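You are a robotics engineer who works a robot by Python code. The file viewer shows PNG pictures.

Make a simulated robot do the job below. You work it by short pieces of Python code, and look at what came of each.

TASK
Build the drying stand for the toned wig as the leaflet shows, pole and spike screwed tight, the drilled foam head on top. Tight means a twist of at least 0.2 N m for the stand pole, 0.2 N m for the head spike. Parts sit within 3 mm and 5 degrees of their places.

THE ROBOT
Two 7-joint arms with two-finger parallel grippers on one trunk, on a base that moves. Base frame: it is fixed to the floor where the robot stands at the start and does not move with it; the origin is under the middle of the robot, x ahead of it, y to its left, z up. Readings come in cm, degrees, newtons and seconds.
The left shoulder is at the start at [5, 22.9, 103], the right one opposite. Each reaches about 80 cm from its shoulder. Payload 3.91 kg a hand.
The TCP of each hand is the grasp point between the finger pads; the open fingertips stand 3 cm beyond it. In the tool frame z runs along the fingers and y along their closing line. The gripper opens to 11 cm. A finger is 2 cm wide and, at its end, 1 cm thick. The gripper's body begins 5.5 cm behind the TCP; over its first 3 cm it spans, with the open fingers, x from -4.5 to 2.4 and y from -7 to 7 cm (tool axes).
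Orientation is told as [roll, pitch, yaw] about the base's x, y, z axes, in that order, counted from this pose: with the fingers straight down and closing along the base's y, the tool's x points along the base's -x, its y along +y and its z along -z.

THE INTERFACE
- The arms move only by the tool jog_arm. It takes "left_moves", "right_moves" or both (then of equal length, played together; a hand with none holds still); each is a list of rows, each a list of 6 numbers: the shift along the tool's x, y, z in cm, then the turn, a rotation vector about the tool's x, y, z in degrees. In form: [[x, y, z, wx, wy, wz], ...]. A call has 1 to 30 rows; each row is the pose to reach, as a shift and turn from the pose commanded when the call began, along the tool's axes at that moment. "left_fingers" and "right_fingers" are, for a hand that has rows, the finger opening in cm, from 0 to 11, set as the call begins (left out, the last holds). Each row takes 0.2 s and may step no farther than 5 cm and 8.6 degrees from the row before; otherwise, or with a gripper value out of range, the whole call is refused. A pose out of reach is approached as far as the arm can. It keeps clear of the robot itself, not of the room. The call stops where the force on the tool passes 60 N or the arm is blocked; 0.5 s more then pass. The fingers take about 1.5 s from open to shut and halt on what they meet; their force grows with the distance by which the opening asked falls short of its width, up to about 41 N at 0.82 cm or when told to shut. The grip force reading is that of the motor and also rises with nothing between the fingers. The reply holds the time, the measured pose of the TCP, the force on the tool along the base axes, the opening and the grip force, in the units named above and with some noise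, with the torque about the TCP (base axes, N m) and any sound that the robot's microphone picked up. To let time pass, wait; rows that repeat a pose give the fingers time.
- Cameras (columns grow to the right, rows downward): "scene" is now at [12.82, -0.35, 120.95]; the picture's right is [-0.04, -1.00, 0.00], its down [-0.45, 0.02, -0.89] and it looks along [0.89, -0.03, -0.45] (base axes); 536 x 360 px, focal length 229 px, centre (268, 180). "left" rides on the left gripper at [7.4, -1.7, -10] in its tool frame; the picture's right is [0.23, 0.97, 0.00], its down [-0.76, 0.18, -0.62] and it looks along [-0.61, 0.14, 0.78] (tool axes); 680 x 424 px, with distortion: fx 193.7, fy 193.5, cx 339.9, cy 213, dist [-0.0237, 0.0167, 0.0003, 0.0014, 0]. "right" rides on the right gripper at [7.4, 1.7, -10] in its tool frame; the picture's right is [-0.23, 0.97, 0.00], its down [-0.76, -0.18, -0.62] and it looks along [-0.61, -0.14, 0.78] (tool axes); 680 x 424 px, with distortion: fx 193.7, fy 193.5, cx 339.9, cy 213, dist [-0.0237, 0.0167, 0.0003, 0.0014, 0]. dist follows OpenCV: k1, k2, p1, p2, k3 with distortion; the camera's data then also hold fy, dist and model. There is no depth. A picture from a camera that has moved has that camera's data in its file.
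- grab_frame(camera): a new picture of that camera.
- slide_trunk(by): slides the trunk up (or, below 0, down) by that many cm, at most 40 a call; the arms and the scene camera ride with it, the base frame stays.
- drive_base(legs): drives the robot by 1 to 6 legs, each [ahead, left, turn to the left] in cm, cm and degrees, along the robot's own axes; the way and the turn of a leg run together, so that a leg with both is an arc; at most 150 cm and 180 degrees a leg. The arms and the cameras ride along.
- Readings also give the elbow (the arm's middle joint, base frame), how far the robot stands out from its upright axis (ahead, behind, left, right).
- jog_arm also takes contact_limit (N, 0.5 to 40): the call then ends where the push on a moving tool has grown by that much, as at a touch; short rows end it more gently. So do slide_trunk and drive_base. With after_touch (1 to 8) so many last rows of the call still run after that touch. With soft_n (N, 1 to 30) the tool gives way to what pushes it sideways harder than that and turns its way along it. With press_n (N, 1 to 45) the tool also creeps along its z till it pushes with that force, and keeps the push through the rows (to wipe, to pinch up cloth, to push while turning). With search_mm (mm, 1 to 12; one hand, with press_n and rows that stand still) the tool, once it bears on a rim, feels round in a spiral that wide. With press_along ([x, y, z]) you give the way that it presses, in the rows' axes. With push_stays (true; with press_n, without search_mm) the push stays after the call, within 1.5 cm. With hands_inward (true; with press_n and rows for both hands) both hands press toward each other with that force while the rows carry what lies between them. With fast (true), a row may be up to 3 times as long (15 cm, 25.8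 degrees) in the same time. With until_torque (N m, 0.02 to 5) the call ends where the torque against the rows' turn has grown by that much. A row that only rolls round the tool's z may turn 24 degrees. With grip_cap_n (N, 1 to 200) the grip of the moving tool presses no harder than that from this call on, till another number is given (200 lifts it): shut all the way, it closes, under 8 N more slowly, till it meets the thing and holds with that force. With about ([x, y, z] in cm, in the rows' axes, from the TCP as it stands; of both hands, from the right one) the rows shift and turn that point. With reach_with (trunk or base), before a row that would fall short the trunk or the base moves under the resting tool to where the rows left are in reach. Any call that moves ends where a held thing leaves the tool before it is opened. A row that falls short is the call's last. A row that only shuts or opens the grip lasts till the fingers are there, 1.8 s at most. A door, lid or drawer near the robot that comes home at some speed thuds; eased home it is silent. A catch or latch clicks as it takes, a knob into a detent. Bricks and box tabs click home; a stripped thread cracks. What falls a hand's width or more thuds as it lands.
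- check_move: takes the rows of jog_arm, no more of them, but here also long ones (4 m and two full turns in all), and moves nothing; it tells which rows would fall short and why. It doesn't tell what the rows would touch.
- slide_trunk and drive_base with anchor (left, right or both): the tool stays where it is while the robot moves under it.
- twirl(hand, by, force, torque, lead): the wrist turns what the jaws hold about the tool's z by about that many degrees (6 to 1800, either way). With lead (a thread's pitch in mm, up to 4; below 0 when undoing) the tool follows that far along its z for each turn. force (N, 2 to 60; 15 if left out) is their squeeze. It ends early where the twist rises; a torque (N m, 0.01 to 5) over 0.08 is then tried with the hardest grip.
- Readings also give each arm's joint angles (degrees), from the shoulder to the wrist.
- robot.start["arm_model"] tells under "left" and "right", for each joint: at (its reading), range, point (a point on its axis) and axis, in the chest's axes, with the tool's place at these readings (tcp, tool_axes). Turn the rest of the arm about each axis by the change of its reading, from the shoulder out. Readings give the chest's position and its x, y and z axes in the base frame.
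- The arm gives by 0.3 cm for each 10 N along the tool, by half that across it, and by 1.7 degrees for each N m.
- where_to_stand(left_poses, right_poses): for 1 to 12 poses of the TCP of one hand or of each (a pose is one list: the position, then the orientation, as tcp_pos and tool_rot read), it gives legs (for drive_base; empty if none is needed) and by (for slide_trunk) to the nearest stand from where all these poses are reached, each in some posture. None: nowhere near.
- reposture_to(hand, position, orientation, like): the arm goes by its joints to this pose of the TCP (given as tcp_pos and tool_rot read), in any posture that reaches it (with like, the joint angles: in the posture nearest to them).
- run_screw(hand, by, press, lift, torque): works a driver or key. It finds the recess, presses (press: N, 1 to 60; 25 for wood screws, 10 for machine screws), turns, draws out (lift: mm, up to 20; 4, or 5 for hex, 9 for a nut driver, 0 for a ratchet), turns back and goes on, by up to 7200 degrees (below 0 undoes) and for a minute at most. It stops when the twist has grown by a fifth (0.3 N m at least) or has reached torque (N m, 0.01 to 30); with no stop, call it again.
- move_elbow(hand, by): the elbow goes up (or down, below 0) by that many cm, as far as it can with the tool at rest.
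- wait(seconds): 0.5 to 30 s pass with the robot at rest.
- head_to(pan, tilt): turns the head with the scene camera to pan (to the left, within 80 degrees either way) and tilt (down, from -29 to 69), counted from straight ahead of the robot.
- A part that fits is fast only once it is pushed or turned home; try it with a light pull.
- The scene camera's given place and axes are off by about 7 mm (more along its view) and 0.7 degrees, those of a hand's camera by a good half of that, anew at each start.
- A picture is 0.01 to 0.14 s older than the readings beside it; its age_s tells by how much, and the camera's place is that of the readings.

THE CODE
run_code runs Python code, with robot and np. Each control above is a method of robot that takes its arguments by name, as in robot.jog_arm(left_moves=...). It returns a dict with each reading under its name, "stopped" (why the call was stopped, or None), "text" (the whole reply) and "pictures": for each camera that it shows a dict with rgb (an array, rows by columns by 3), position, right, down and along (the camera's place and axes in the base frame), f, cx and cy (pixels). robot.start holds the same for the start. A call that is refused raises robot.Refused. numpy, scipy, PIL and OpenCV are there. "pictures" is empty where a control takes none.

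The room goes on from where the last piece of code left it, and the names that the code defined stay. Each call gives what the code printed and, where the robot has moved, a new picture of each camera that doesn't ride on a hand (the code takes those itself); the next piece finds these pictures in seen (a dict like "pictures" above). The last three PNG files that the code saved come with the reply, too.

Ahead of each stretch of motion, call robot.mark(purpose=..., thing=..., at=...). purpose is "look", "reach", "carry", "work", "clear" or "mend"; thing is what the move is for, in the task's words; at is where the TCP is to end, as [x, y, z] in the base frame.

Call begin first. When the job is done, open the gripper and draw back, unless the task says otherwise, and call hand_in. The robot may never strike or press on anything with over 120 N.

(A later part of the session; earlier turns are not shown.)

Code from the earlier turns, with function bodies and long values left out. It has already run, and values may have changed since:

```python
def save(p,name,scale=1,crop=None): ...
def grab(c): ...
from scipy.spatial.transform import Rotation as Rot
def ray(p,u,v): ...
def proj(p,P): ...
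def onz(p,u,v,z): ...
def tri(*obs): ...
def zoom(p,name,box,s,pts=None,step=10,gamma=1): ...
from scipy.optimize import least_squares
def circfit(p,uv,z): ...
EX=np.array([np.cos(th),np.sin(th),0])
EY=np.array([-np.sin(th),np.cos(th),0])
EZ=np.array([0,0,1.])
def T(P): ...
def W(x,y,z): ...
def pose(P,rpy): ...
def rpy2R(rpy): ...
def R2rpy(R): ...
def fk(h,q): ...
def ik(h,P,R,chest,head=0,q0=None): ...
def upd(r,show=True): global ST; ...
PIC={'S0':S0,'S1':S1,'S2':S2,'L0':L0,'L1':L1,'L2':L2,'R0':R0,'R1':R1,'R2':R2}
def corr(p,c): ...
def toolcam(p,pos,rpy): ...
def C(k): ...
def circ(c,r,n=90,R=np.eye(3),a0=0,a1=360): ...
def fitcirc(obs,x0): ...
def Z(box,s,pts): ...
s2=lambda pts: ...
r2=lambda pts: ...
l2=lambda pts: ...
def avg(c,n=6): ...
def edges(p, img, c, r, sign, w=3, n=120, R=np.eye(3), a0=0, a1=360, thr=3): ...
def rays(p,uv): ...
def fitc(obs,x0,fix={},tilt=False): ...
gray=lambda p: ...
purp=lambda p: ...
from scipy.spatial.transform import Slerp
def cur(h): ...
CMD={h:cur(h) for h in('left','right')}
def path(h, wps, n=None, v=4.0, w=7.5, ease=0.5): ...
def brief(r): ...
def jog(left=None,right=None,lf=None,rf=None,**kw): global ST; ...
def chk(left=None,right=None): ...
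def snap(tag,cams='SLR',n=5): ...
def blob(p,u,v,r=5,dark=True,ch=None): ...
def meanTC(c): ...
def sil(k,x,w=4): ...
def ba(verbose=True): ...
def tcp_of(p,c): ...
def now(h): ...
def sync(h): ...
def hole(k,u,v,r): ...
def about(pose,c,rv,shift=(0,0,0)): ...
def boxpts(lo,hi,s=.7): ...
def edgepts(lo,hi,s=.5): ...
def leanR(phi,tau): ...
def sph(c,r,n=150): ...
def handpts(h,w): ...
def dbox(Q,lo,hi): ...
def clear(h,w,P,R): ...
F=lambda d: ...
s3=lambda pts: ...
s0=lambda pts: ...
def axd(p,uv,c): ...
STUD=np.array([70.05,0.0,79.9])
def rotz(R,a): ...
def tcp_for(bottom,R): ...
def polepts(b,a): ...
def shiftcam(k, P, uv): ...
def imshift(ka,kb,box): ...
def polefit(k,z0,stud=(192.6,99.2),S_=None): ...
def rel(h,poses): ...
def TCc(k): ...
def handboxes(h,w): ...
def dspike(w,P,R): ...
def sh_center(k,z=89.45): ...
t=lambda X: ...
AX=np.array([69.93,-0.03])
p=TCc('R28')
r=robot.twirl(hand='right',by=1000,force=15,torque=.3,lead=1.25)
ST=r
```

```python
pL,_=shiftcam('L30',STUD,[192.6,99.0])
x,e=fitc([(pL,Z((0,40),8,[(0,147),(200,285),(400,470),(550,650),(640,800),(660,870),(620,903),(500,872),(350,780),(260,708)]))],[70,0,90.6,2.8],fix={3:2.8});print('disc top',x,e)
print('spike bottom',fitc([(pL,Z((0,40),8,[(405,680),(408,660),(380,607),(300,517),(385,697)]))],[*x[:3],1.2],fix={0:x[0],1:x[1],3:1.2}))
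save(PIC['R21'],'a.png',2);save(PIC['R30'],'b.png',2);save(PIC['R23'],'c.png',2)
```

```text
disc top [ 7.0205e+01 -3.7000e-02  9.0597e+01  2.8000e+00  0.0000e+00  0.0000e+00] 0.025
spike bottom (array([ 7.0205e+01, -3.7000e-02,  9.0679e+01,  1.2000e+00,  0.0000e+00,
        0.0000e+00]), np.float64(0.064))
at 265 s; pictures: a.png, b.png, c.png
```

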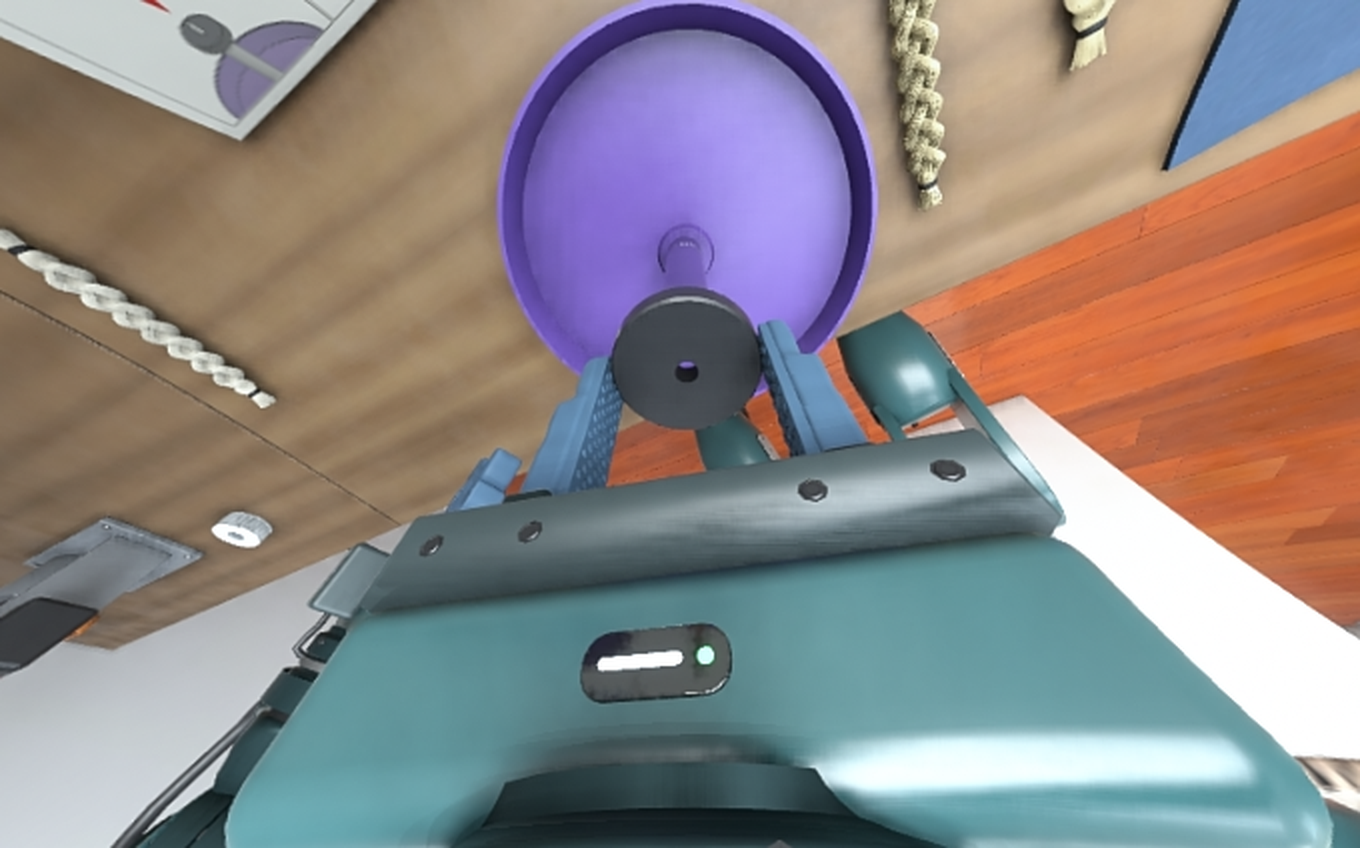

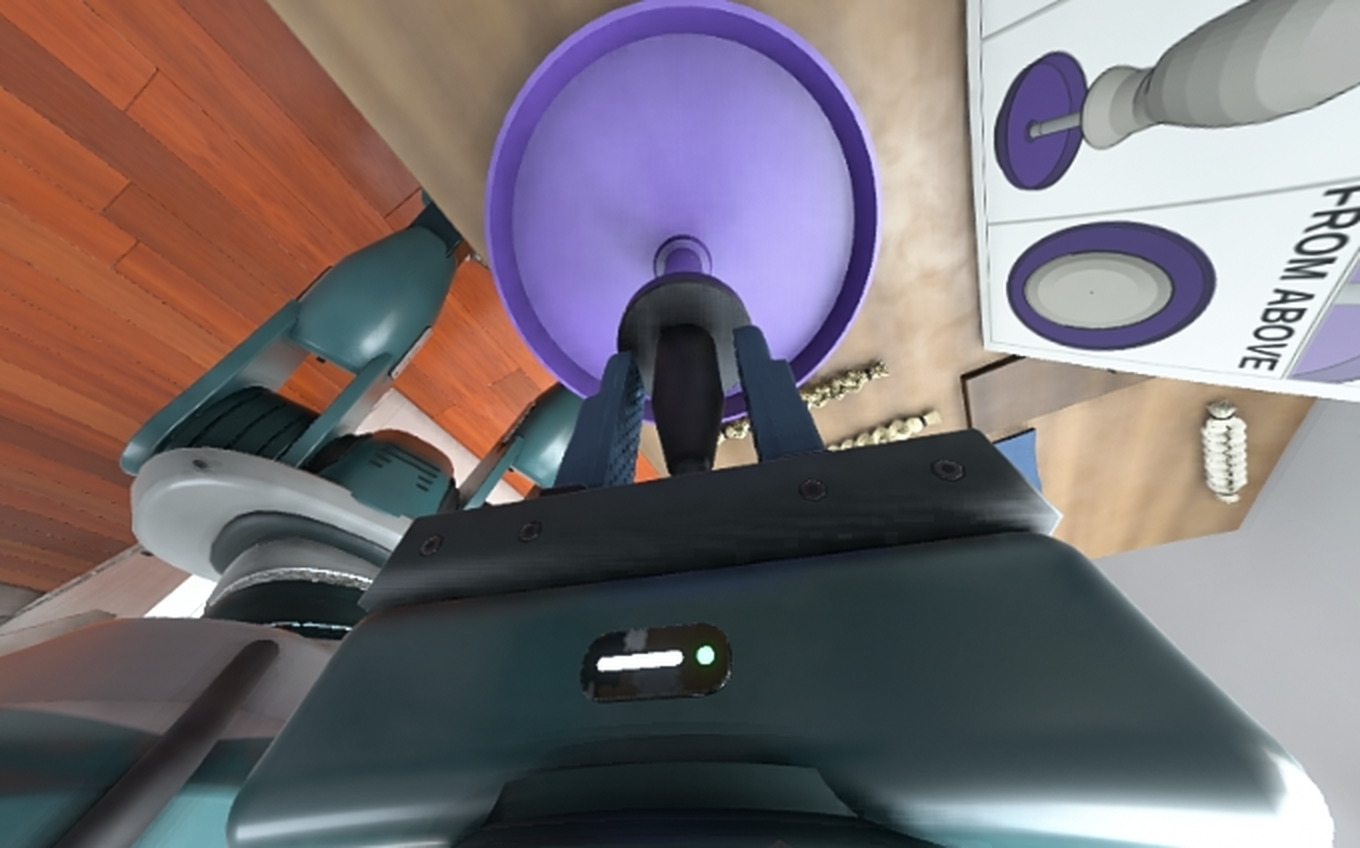

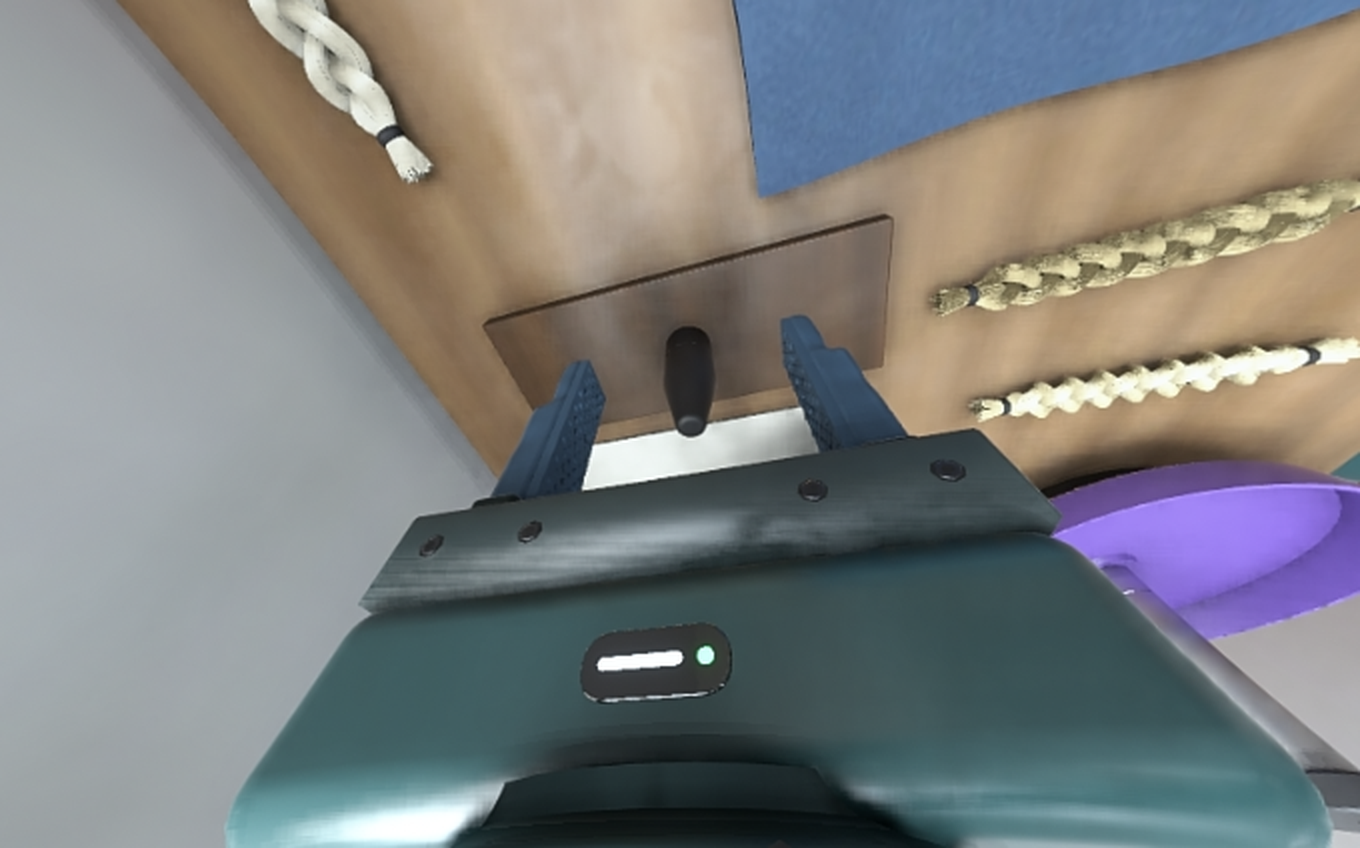

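```python
def sideR(az,tau,roll=0):
    # tool z toward azimuth az (base frame), tau below level, camera on top (roll about tool z)
    a,tt=np.radians([az,tau]);h=np.array([np.cos(a),np.sin(a),0]);z=np.cos(tt)*h-np.sin(tt)*EZ;x=np.sin(tt)*h+np.cos(tt)*EZ
    return np.array([x,np.cross(z,x),z]).T@Rot.from_euler('z',roll,degrees=True).as_matrix()
ql=ST['left_joint angles'];qr=ST['right_joint angles']
print(R2rpy(sideR(-15.6,6)),CMD['left'][1].round(2))
for dz in(0,-5):
  ch=np.array(ST['chest position'])+[0,0,dz];print('dz',dz)
  for roll in (0,):
    for q0 in (ql,[68,15,-106,33,-37,-27,140],[68,15,-106,33,80,-27,-160],[68,15,-106,33,140,27,-40]):
        print('grasp',ik('left',W(99.3,54.4,80.5),sideR(-15.6,6,roll),ch,0,q0))
  for az in(-45,-60,-75,-90):
    print(az,[ik('left',[70-1.3*np.cos(np.radians(az)),-1.3*np.sin(np.radians(az)),z],sideR(az,6),ch,0,[58,30,-59,130,30,-54,-60]) for z in(105,96)])
  for roll in(90,-90,180): print('right',roll,ik('right',[70,-16,88],sideR(90,0,roll),ch,0,qr),sideR(90,0,roll)[:,0].round(1))
```

```text
[2.54444375e-14 8.40000000e+01 1.64400000e+02] [[-1.   -0.   -0.  ]
 [ 0.    0.94 -0.34]
 [ 0.   -0.34 -0.94]]
dz 0
grasp (array([ 62.,  19., -89.,  34.,  90.,  20., 172.]), np.float64(0.92), array([65., 36., 97.]))
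grasp (array([ 62.,  19., -89.,  34.,  90.,  20., 172.]), np.float64(0.92), array([65., 36., 97.]))
grasp (array([  64.,   12., -100.,   20.,   78.,   24., -164.]), np.float64(0.0), array([66., 33., 97.]))
grasp (array([  63.,    3., -143.,    2.,  103.,   28., -145.]), np.float64(0.24), array([65., 29., 95.]))
-45 [(array([  72.,   32.,  -84.,  144.,   -1.,  -67., -104.]), np.float64(0.15), array([ 64.,  43., 102.])), (array([  56.,   35.,  -91.,  138.,  -23.,  -58., -102.]), np.float64(0.0), array([60., 44., 95.]))]
-60 [(array([  74.,   42.,  -83.,  141.,    7.,  -39., -108.]), np.float64(0.0), array([ 62.,  47., 104.])), (array([  57.,   43.,  -87.,  135.,  -14.,  -32., -106.]), np.float64(0.0), array([58., 48., 97.]))]
-75 [(array([  87.,   47.,  -95.,  133.,    6.,  -11., -101.]), np.float64(0.0), array([ 61.,  49., 109.])), (array([  66.,   46.,  -91.,  128.,  -10.,   -8., -104.]), np.float64(0.0), array([ 59.,  49., 101.]))]
-90 [(array([ 88.,  46., -95., 122., -11.,  13., -85.]), np.float64(0.0), array([ 61.,  49., 110.])), (array([ 71.,  45., -92., 118., -15.,  15., -96.]), np.float64(0.0), array([ 60.,  48., 103.]))]
right 90 (array([ 22.,  68., -49.,  99., -16.,  65., -22.]), np.float64(0.0), array([ 44., -46.,  99.])) [ 1. -0.  0.]
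right -90 (array([  88.,   68., -132.,   99., -164.,  -65.,  -49.]), np.float64(0.0), array([ 51., -46., 109.])) [-1.  0.  0.]
right 180 (array([ 46.,  72., -80.,  99.,  -4.,  63.,  58.]), np.float64(0.0), array([ 47., -47., 103.])) [ 0. -0. -1.]
dz -5
grasp (array([ 63.,  22., -77.,  40.,  84.,  12., 168.]), np.float64(0.01), array([65., 38., 92.]))
grasp (array([ 59.,  21., -66.,  40.,  71.,   9., 172.]), np.float64(0.01), array([64., 37., 91.]))
grasp (array([  56.,   19.,  -56.,   40.,   45.,    6., -172.]), np.float64(0.0), array([63., 37., 90.]))
grasp (array([  56.,   19.,  -56.,   40.,   46.,    6., -172.]), np.float64(0.01), array([63., 37., 90.]))
-45 [(array([  81.,   31.,  -78.,  144.,   12.,  -69., -104.]), np.float64(0.31), array([ 66.,  42., 102.])), (array([  65.,   33.,  -88.,  142.,  -11.,  -64., -103.]), np.float64(0.0), array([63., 43., 94.]))]
-60 [(array([  83.,   42.,  -79.,  141.,   20.,  -41., -110.]), np.float64(0.0), array([ 62.,  47., 103.])), (array([  67.,   43.,  -86.,  139.,   -3.,  -36., -107.]), np.float64(0.0), array([60., 47., 96.]))]
-75 [(array([100.,  47., -97., 133.,  14., -11., -98.]), np.float64(0.0), array([ 61.,  49., 109.])), (array([  78.,   47.,  -93.,  131.,   -1.,  -10., -102.]), np.float64(0.0), array([ 60.,  49., 100.]))]
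-90 [(array([ 98.,  46., -96., 123.,  -9.,  14., -78.]), np.float64(0.0), array([ 61.,  49., 108.])), (array([ 80.,  46., -94., 121., -13.,  14., -90.]), np.float64(0.0), array([ 61.,  49., 101.]))]
right 90 (array([ 41.,  76., -66., 105.,  -6.,  62., -23.]), np.float64(0.0), array([ 45., -47.,  99.])) [ 1. -0.  0.]
right -90 (array([ 103.,   71., -140.,  106., -164.,  -63.,  -43.]), np.float64(0.0), array([ 49., -47., 106.])) [-1.  0.  0.]
right 180 (array([ 55.,  77., -82., 106.,  -2.,  61.,  63.]), np.float64(0.0), array([ 46., -48., 100.])) [ 0. -0. -1.]
at 265 s; pictures: none, as the robot has not moved
```

```python
CMD['left']=cur('left');CMD['right']=cur('right');ch=np.array(ST['chest position'])
RH=sideR(-15.6,6);HPRE=W(86.5,54.4,86.8)
qg,err,el=ik('left',HPRE,RH,ch,0,[60,40,-90,80,-100,-25,10]);print(qg,err,el)
ql=np.array(ST['left_joint angles'])
def jpath(h,q0,q1,Pend,Rend,n):
    out=[];p0,r0,_=fk(h,q0);p1,r1,_=fk(h,q1);P0,R0_=CMD[h]
    for i in range(1,n+1):
        u=i/n;u=.8*u+.2*(3*u*u-2*u**3);p,r_,_=fk(h,q0+(q1-q0)*u)
        dP=(1-u)*(P0-p0-ch)+u*(Pend-p1-ch)
        dR=Rot.from_rotvec((1-u)*Rot.from_matrix(R0_@r0.T).as_rotvec()+u*Rot.from_matrix(Rend@r1.T).as_rotvec()).as_matrix()
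        out.append((p+ch+dP,dR@r_))
    return out
N=28
pl=jpath('left',ql,qg,HPRE,RH,N)
a=[CMD['left']]+pl;print('max step',max(np.linalg.norm(q[0]-p[0]) for p,q in zip(a,a[1:])),max(Rot.from_matrix(p[1].T@q[1]).magnitude()*57.3 for p,q in zip(a,a[1:])))
for P,R in pl[::3]:print(T(P),R[:,2].round(2),F(clear('left',11,P,R))['leaf'],F(clear('left',11,P,R))['table'])
P0,Rr=CMD['right'];RV=sideR(90,12,90);PV=np.array([70,-16.5,91.5])
pr=path('right',[(P0-Rr[:,0]*4+EZ*.8,Rr),(np.array([68.5,-10,95]),Slerp([0,1],Rot.from_matrix([Rr,RV]))(.4).as_matrix()),(PV,RV)],n=20,v=2,ease=.3);pr+=[pr[-1]]*(N-20)
a=[CMD['right']]+pr;print('max step',max(np.linalg.norm(q[0]-p[0]) for p,q in zip(a,a[1:])),max(Rot.from_matrix(p[1].T@q[1]).magnitude()*57.3 for p,q in zip(a,a[1:])))
def dstand(h,w,P,R):
    X=handpts(h,w)@R.T+P;rr=np.linalg.norm(X[:,:2]-[70,0],axis=1);z=X[:,2]
    f=lambda r_,z0,z1:np.hypot(np.maximum(rr-r_,0),np.maximum(np.maximum(z0-z,z-z1),0)).min()
    return round(float(min(f(1.2,78,97.8),f(2.85,89.4,90.65),f(12.2,77,80.3))),1)
print([dstand('right',3.8,*q) for q in pr[:20]],[dstand('left',11,*q) for q in pl],dstand('right',3.8,PV-5*EZ,RV))
chk(left=pl,right=pr)
```

```text
[  74.   49. -107.   86.  -48.  -34.  -43.] 0.0 [ 59.  50. 104.]
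max step 1.8784823625979303 8.96169021758903
[63.28 39.3  87.54] [ 0.06 -0.32 -0.95] 23.7 7.8
[67.67 42.33 86.14] [ 0.26 -0.24 -0.94] 19.4 7.1
[71.99 45.8  85.36] [ 0.45 -0.15 -0.88] 15.3 7.1
[75.94 49.27 85.33] [ 0.63 -0.06 -0.78] 11.8 5.3
[79.3  52.25 85.94] [ 0.78  0.   -0.63] 10.6 4.5
[81.99 54.33 86.89] [ 0.88  0.02 -0.47] 12.5 4.9
[83.99 55.36 87.73] [ 0.95 -0.01 -0.32] 13.0 5.9
[85.35 55.47 88.07] [ 0.98 -0.08 -0.2 ] 10.3 7.5
[86.15 55.03 87.75] [ 0.98 -0.17 -0.13] 7.9 8.2
[86.5 54.4 86.8] [ 0.96 -0.27 -0.1 ] 6.5 8.3
max step 1.3307191254612423 6.349166427143918
[0.6, 1.1, 1.9, 2.2, 2.6, 3.0, 3.6, 4.1, 4.7, 5.3, 5.9, 6.5, 7.0, 7.6, 8.1, 8.7, 8.6, 8.4, 8.2, 8.0] [6.5, 6.0, 5.7, 5.8, 6.5, 7.6, 9.0, 10.2, 11.6, 12.8, 13.8, 14.5, 15.3, 16.2, 17.3, 17.8, 18.2, 18.7, 18.9, 19.0, 18.9, 19.0, 19.2, 19.2, 19.3, 19.4, 19.2, 19.1] 3.4
every row is in reach
at 265 s; pictures: scene
```

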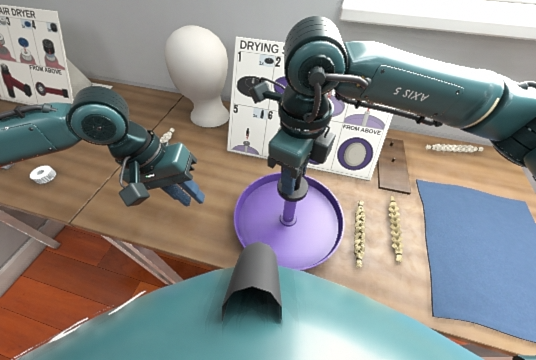

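```python
N=30
pl=[(P+EZ*1.5*np.sin(np.pi*(i+1)/N),R) for i,(P,R) in enumerate(jpath('left',ql,qg,HPRE,RH,N))]
pr=pr[:20]+[pr[-1]]*(N-20)
robot.mark(purpose='reach',thing='foam head',at=W(99.3,54.4,80.5).tolist())
r=jog(left=pl,right=pr,lf=11)
if r['stopped'] is None:
    r=robot.slide_trunk(by=-5);ST=r;brief(r)
CMD['left']=cur('left');CMD['right']=cur('right')
snap('31');save(PIC['L31'],'l.png',2.2);save(PIC['R31'],'r.png',2.2);save(PIC['S31'],'s.png',2.5)
```

```text
t=271.0 stopped=None
l P[97.89, 29.29, 86.81] rpy[-2.2, 84.3, 162.5] F[-0.5, 0.9, 0.2] T[0.01, -0.02, -0.03] w11.01 f0.1 q[80.3, 46.9, -117.3, 86.2, -48.2, -38.3, -37.6] el[60.0, 49.19, 105.94]
r P[69.9, -16.59, 91.5] rpy[-78.1, 0.1, 179.8] F[0.3, -0.7, -0.2] T[0.02, -0.01, -0.03] w3.81 f0.0 q[36.7, 77.6, -58.5, 108.2, -20.7, 57.8, -12.3] el[44.17, -47.73, 104.3]
chest [33.19, 5.03, 110.48] left joints allow a turn about the tool's z of: [150.0, -360.0] | right joints allow a turn about the tool's z of: [190.0, -190.0]
t=272.2 stopped=None
l P[97.85, 29.19, 81.8] rpy[0.2, 84.2, 165.0] F[0.3, -0.3, -0.3] T[0.01, -0.01, -0.02] w11.01 f0.0 q[81.4, 46.6, -118.7, 86.3, -47.6, -38.7, -36.9] el[60.26, 49.38, 100.7]
r P[69.83, -16.63, 86.45] rpy[-78.1, 0.1, 179.8] F[0.5, 0.3, -0.7] T[0.01, 0.04, 0.01] w3.81 f0.1 q[37.0, 77.7, -58.7, 108.4, -20.6, 57.7, -12.2] el[44.01, -47.97, 99.43]
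chest [33.24, 5.06, 105.58]
at 272 s; pictures: scene, l.png, r.png, s.png
```

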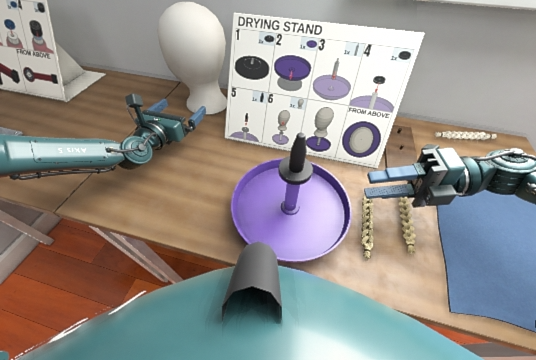

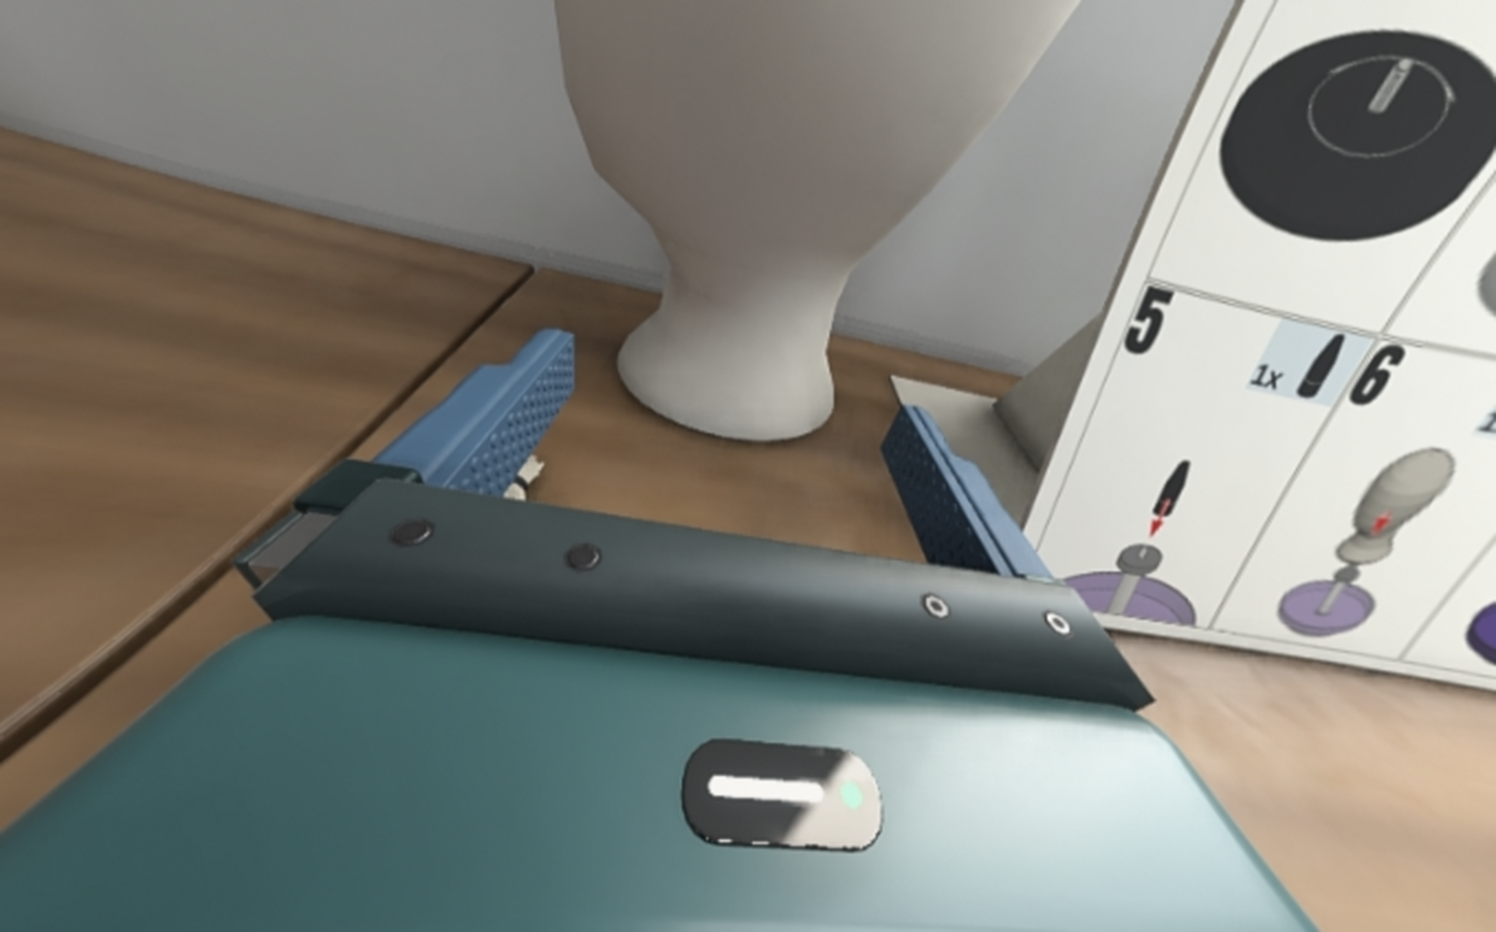

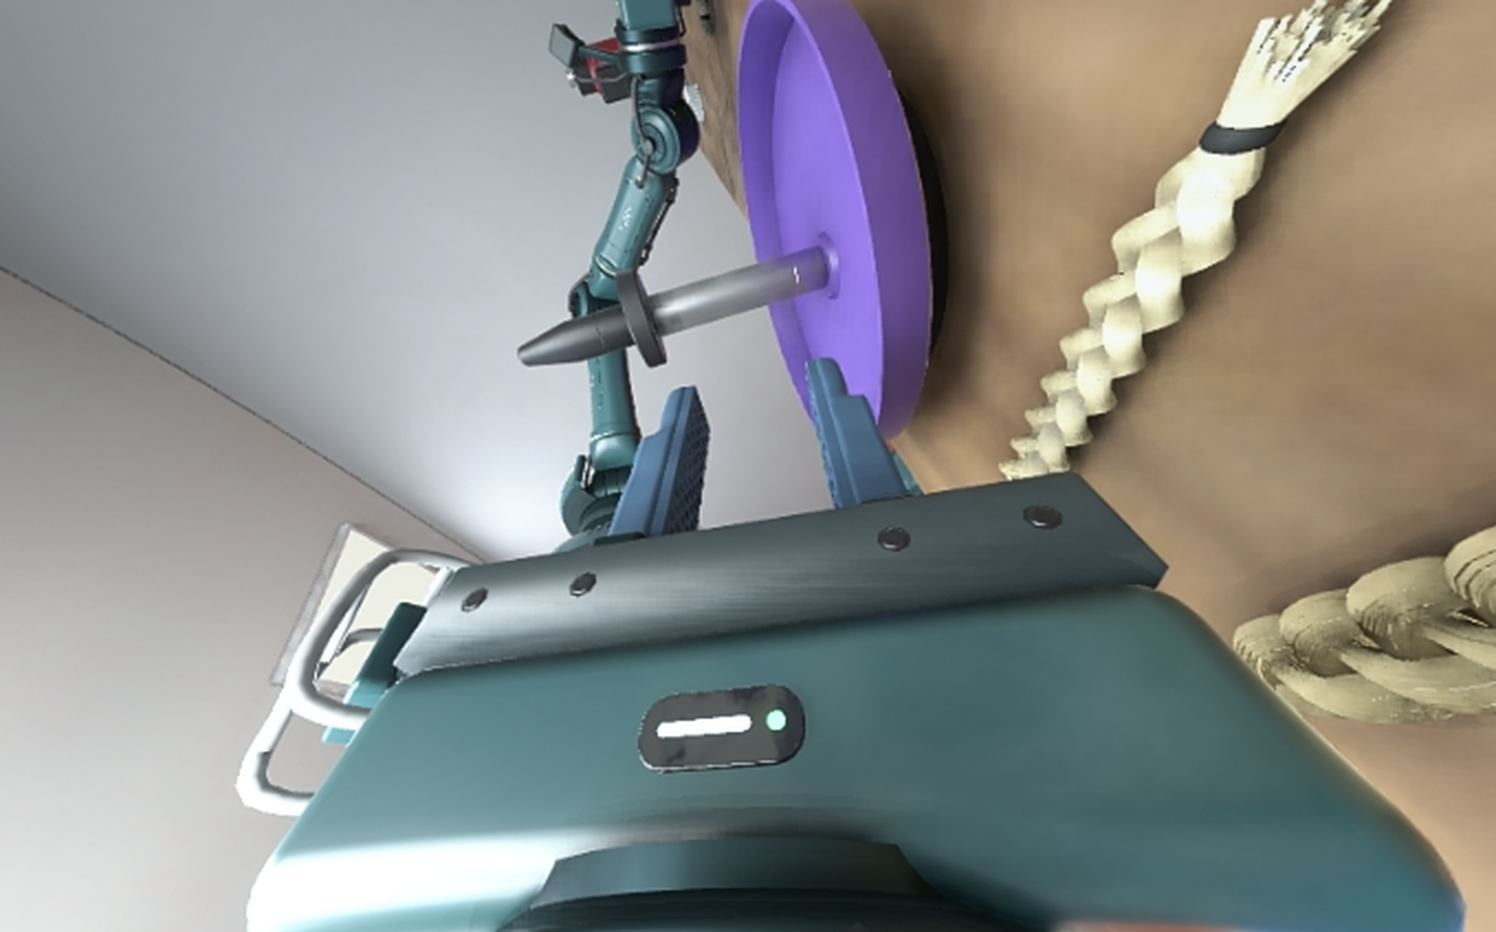

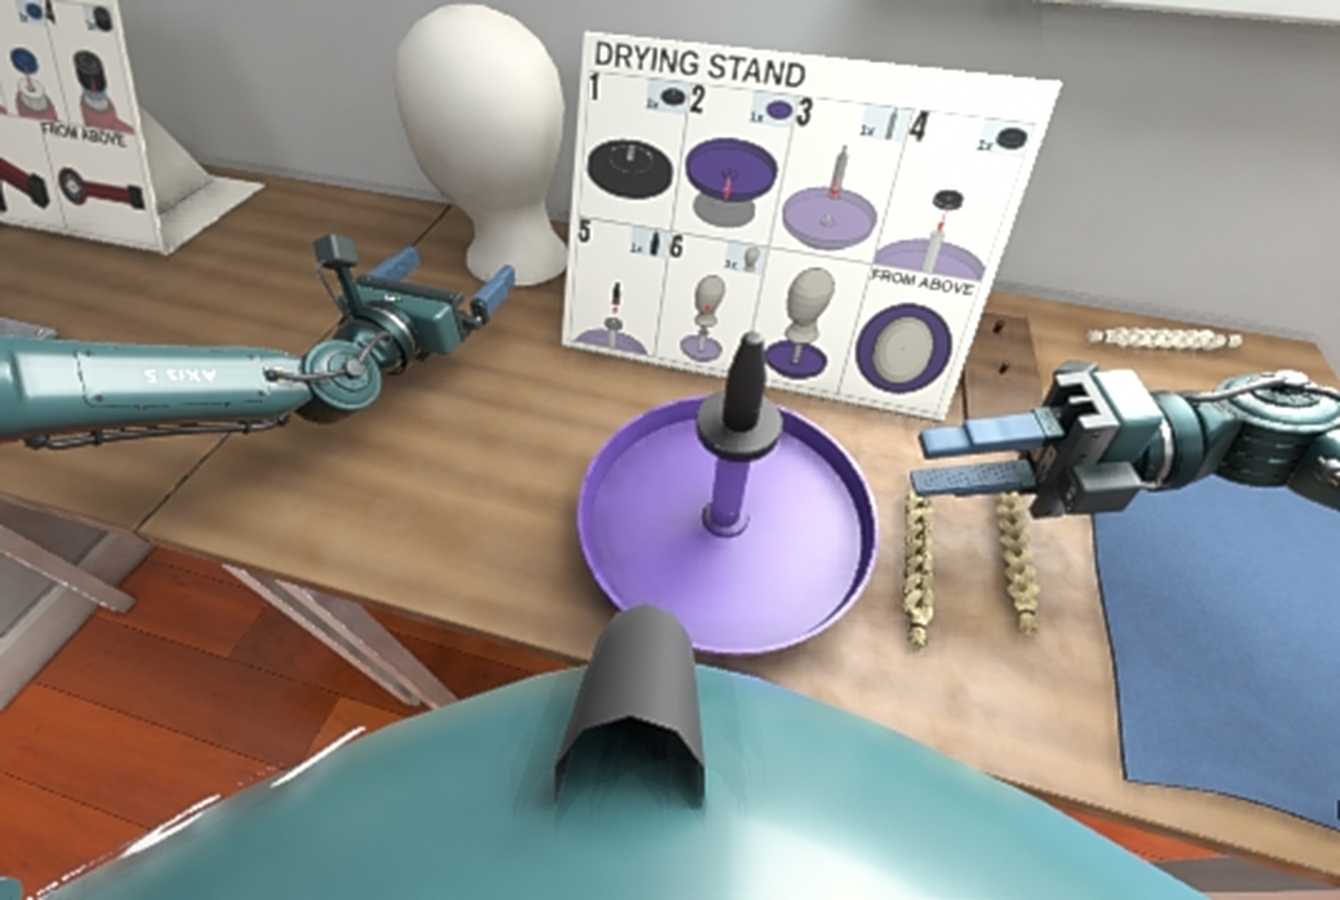

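```python
zoom(PIC['L31'],'a.png',(235,0,505,215),6)
zoom(PIC['R31'],'b.png',(220,90,400,190),8)
```

```text
at 272 s; pictures: a.png, b.png
```

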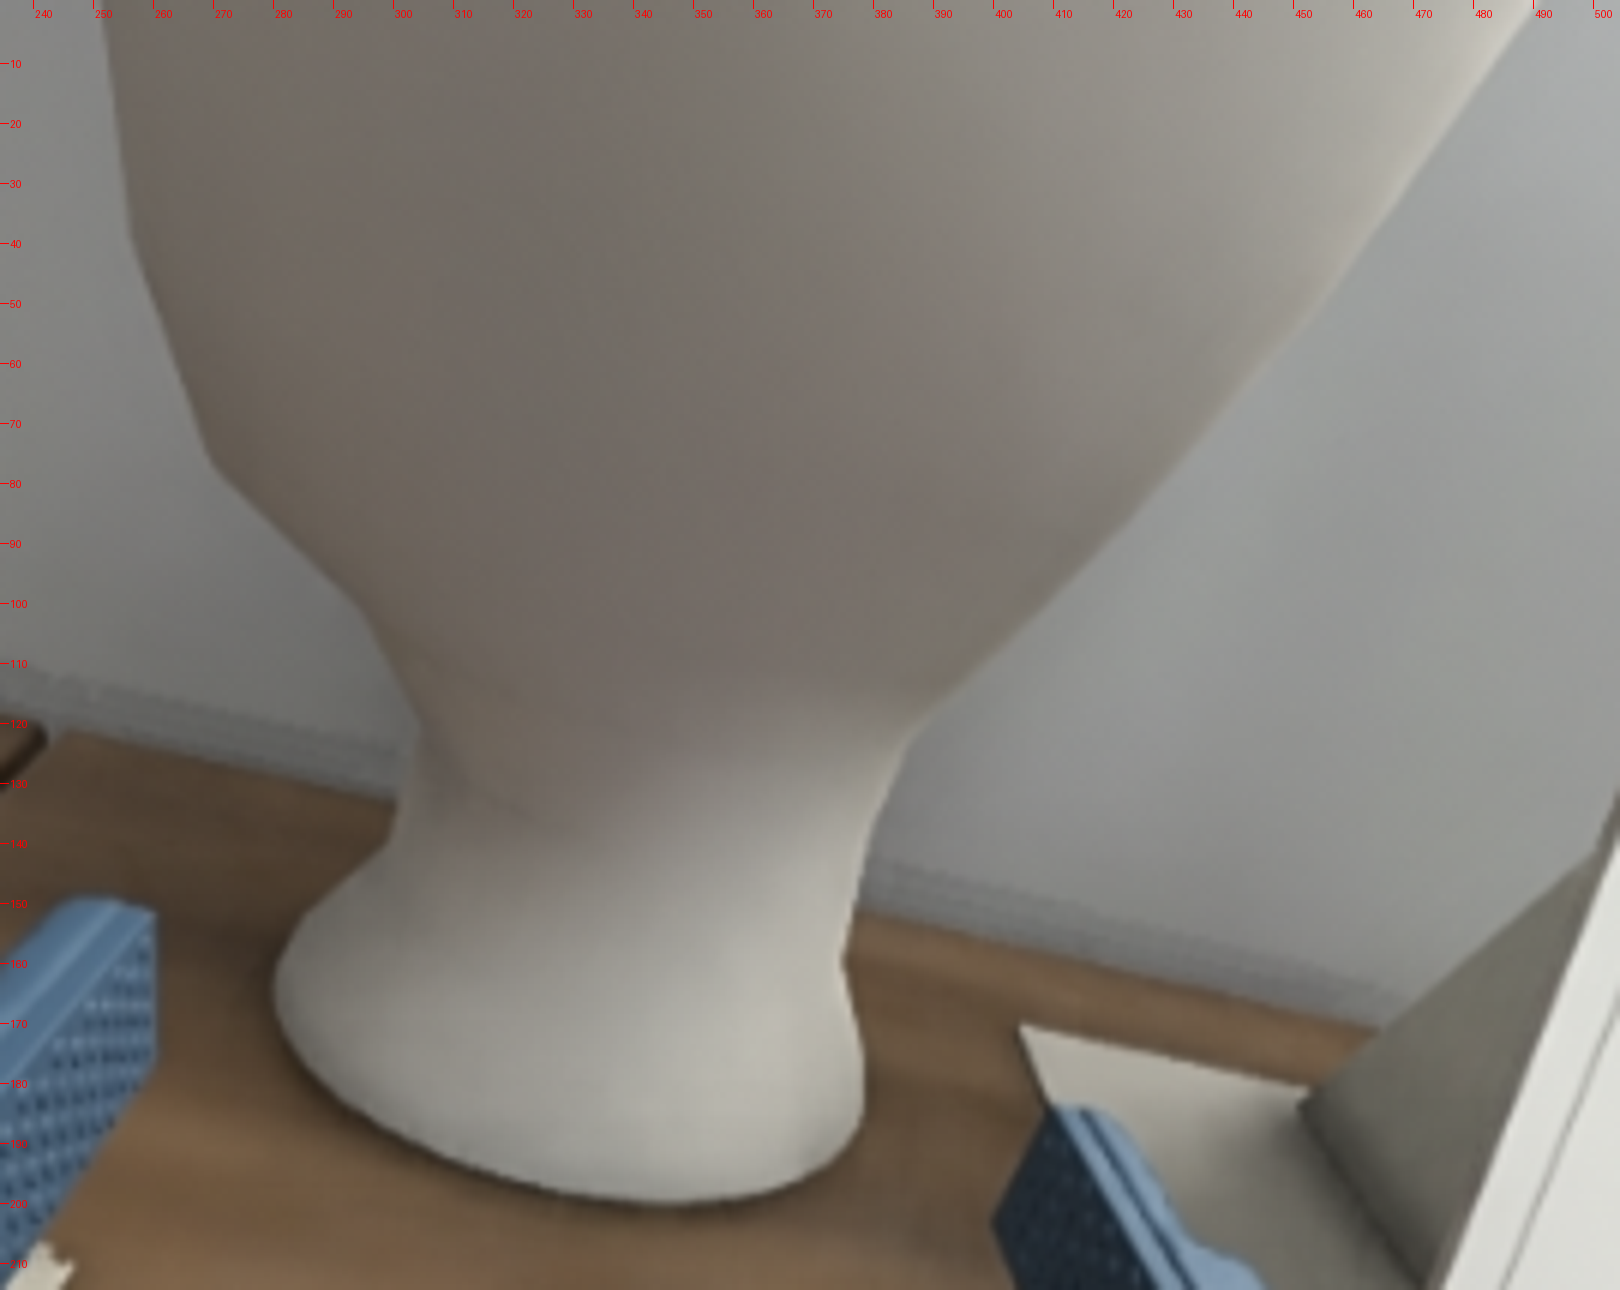

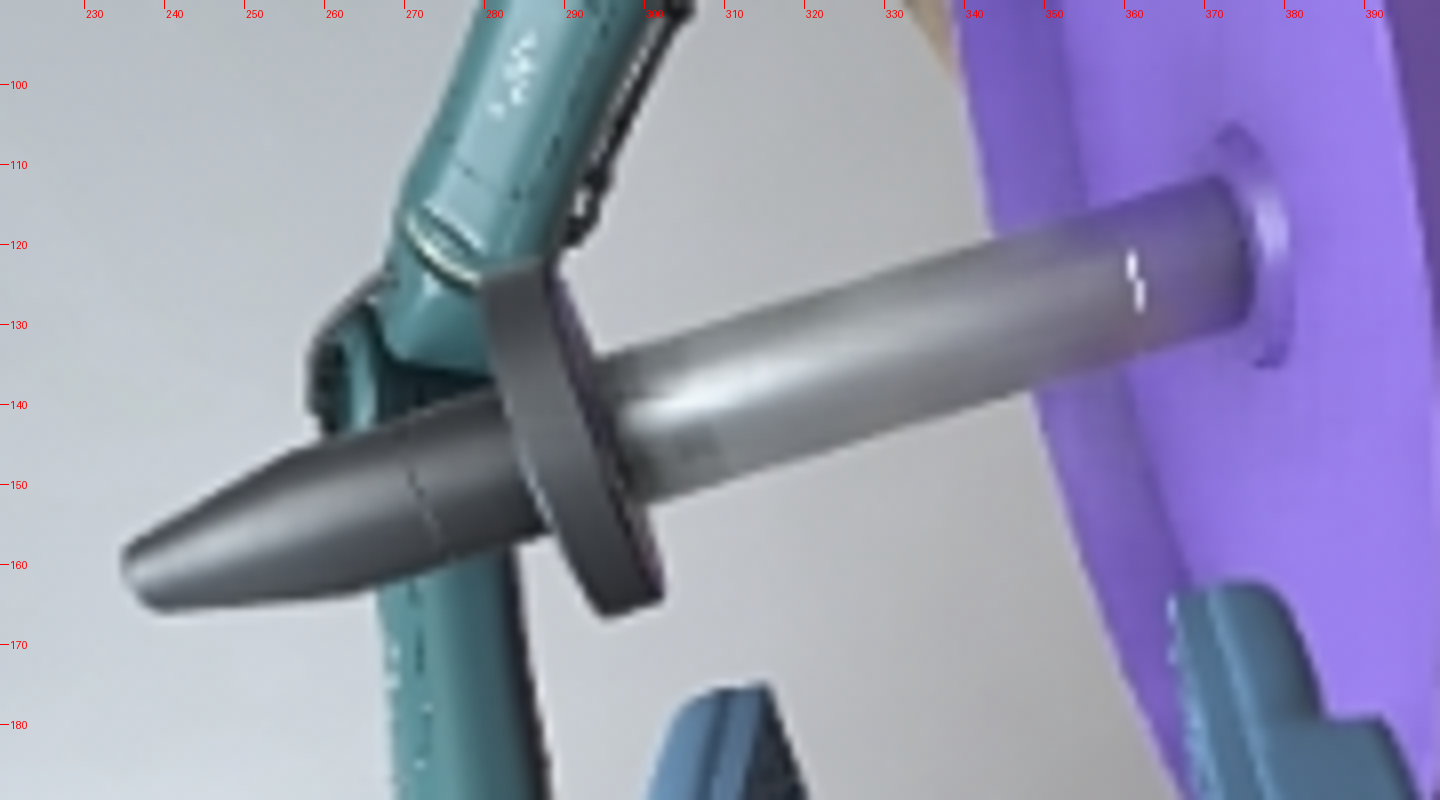

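```python
l31=lambda pts:Z((235,0),6,pts); r2h=lambda pts:Z((490,195),8,pts)
SIL={'L31':l31([(104,20),(118,130),(133,245),(172,355),(211,463),(285,535),(359,605),(390,662),(420,720),(405,780),(389,842),(345,880),(305,918),(280,960),(274,995),(290,1045),(350,1108),(430,1155),(540,1192),(670,1204),(770,1190),(835,1158),(862,1115),(864,1060),(843,962),(855,900),(872,825),(890,775),(912,730),(1010,640),(1130,515),(1220,410),(1320,300),(1420,165),(1520,25)]),
 'S3':s3([(357,1025),(380,1078),(450,1115),(545,1130),(650,1115),(720,1075),(375,960),(390,925),(385,880),(340,840),(270,797),(205,720),(150,610),(112,490),(97,380),(115,270),(190,172),(290,120),(380,107),(540,155),(640,230),(710,350),(730,490),(720,600),(700,690),(652,800),(665,865),(690,920)]),
 'S0':s0([(288,975),(315,912),(336,870),(332,810),(310,755),(220,690),(160,560),(132,400),(160,270),(270,160),(410,125),(560,170),(680,290),(712,420),(690,560),(650,670),(615,740),(622,800),(645,860),(370,1035),(480,1047),(600,1033)]),
 'L2':l2([(192,955),(210,905),(250,878),(300,872),(360,888),(415,930),(436,985),(428,1020),(205,1012),(130,1065),(60,1145),(415,1048),(460,1115),(483,1190)]),
 'R2':r2h([(170,115),(235,140),(265,200),(295,290),(380,322),(480,348),(610,397),(720,452),(900,580),(1025,700),(1088,830),(1055,945),(940,1025),(830,1050)])}
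ZL=np.array([0,.8,3,5.3,7.5,9.5,12,15,18,21,24,26.3,27.8]);nz=len(ZL)
a0=np.array([6.8,6.8,5,4.5,4.7,6.3,7.6,8.4,8.7,8.4,7,4.7,.5]);b0=a0*.85
RAY=[(C(k)['position'],d) for k,uv in SIL.items() for d in rays(C(k),uv)]
O=np.array([T(o) for o,d in RAY]);D=np.array([[d@EX,d@EY,d[2]] for o,d in RAY])
def hd(x,Q):
    cx,cy,th=x[:3];a,b,oy=x[3:3+nz],x[3+nz:3+2*nz],x[3+2*nz:]
    h=Q[...,2]-74.85;A=np.interp(h,ZL,a);B=np.interp(h,ZL,b);OY=np.interp(h,ZL,oy)
    u=(Q[...,0]-cx)*np.cos(th)+(Q[...,1]-cy)*np.sin(th);v=-(Q[...,0]-cx)*np.sin(th)+(Q[...,1]-cy)*np.cos(th)-OY
    rr=np.hypot(u,v)+1e-6;d=rr*(1-1/np.maximum(np.hypot(u/B,v/A),1e-6))
    e=np.maximum(-h,h-ZL[-1]);return np.where(e>0,np.hypot(np.maximum(d,0),e),np.maximum(d,e))
s0c=((np.array([100.6,54.4])-O[:,:2])*D[:,:2]).sum(1)/(D[:,:2]**2).sum(1)
SS=s0c[:,None]+np.linspace(-22,18,801)[None];QQ=O[:,None]+SS[...,None]*D[:,None]
def f(x):
    a,b,oy=x[3:3+nz],x[3+nz:3+2*nz],x[3+2*nz:]
    return np.r_[hd(x,QQ).min(1)/.1,(a-a0)/1.5,(b-b0)/2,np.diff(b/a)/.06,oy[0]/.01,np.diff(oy)/.4]
s=least_squares(f,np.r_[100.6,54.4,0,a0,b0,np.zeros(nz)],loss='soft_l1',max_nfev=40);HX=s.x
print(HX[:2].round(2),np.degrees(HX[2]).round(1),np.median(np.abs(s.fun[:len(O)]))*.1)
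print(np.c_[ZL,HX[3:].reshape(3,-1).T].round(2))
SPT,e=tri((C('R31'),236.6,161.2),(C('S31'),301.2,135.3));print(SPT,e)
```

```text
[100.47  54.37] 3.2 0.05840994929542431
[[ 0.    6.96  5.55  0.  ]
 [ 0.8   6.87  5.37 -0.26]
 [ 3.    5.49  4.49 -0.21]
 [ 5.3   4.67  3.85 -0.45]
 [ 7.5   4.54  3.64 -0.24]
 [ 9.5   5.95  4.68  0.84]
 [12.    7.76  5.83  0.91]
 [15.    8.43  6.63  0.54]
 [18.    9.05  7.05  0.18]
 [21.    8.81  6.93 -0.04]
 [24.    7.85  6.4  -0.46]
 [26.3   5.23  4.2  -0.46]
 [27.8   1.48  1.18 -0.14]]
[70.06 -0.29 97.59] [0.09, 0.09]
at 272 s; pictures: none, as the robot has not moved
```

```python
def dhead(w,P,R):
    out=[]
    for b_ in handboxes('left',w):
        X=boxpts(*b_,.4)@R.T+P;Q=np.stack([X@EX,X@EY,X[:,2]],1);out.append(round(float(hd(HX,Q).min()),1))
    return out
RH=sideR(-15.6,6);HG=W(99.8,54.0,80.8)
print(dhead(11,HG,RH),F(clear('left',11,HG,RH)))
pl=path('left',[(HG-4*EX+EZ*.2,RH),(HG,RH)],v=2.0)
print([min(dhead(11,*q)) for q in pl]);chk(left=pl)
```

```text
[0.7, 0.7, 0.8, 0.8, 1.4, 3.2, 3.8, 1.7, 6.3] {'leaf': 4.9, 'sill': 38.4, 'wall': 9.3, 'spike': 51.8, 'table': 2.3}
[7.2, 5.5, 3.6, 1.9, 0.8, 0.6, 0.7]
every row is in reach
at 272 s; pictures: scene
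```

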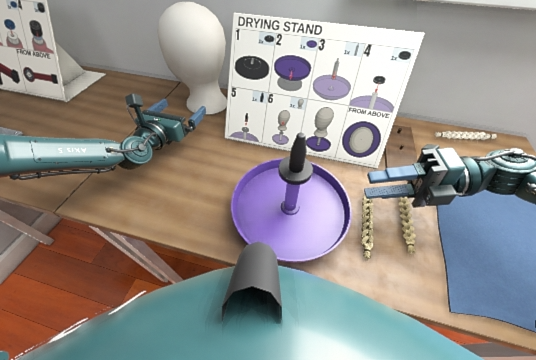

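```python
robot.mark(purpose='reach',thing='foam head',at=HG.tolist())
r=jog(left=pl)
snap('32','SL');save(PIC['L32'],'l.png',2.2);zoom(PIC['S32'],'s.png',(120,0,260,150),7)
```

```text
t=274.0 stopped=None
l P[110.58, 25.22, 80.78] rpy[0.9, 83.8, 165.1] F[0.1, 0.0, -0.3] T[-0.01, -0.01, -0.02] w11.01 f0.0 q[75.0, 20.0, -113.8, 39.1, -69.5, -22.9, -5.6] el[66.42, 36.86, 96.99]
r P[69.79, -16.41, 86.39] rpy[-78.1, 0.0, 179.8] F[-0.6, 0.7, 0.4] T[0.01, 0.0, -0.01] w3.81 f0.0 q[36.9, 77.7, -58.7, 108.3, -20.6, 57.7, -12.3] el[44.01, -47.97, 99.43]
chest [33.24, 5.05, 105.62] left joints allow a turn about the tool's z of: [180.0, -180.0]
at 274 s; pictures: scene, l.png, s.png
```

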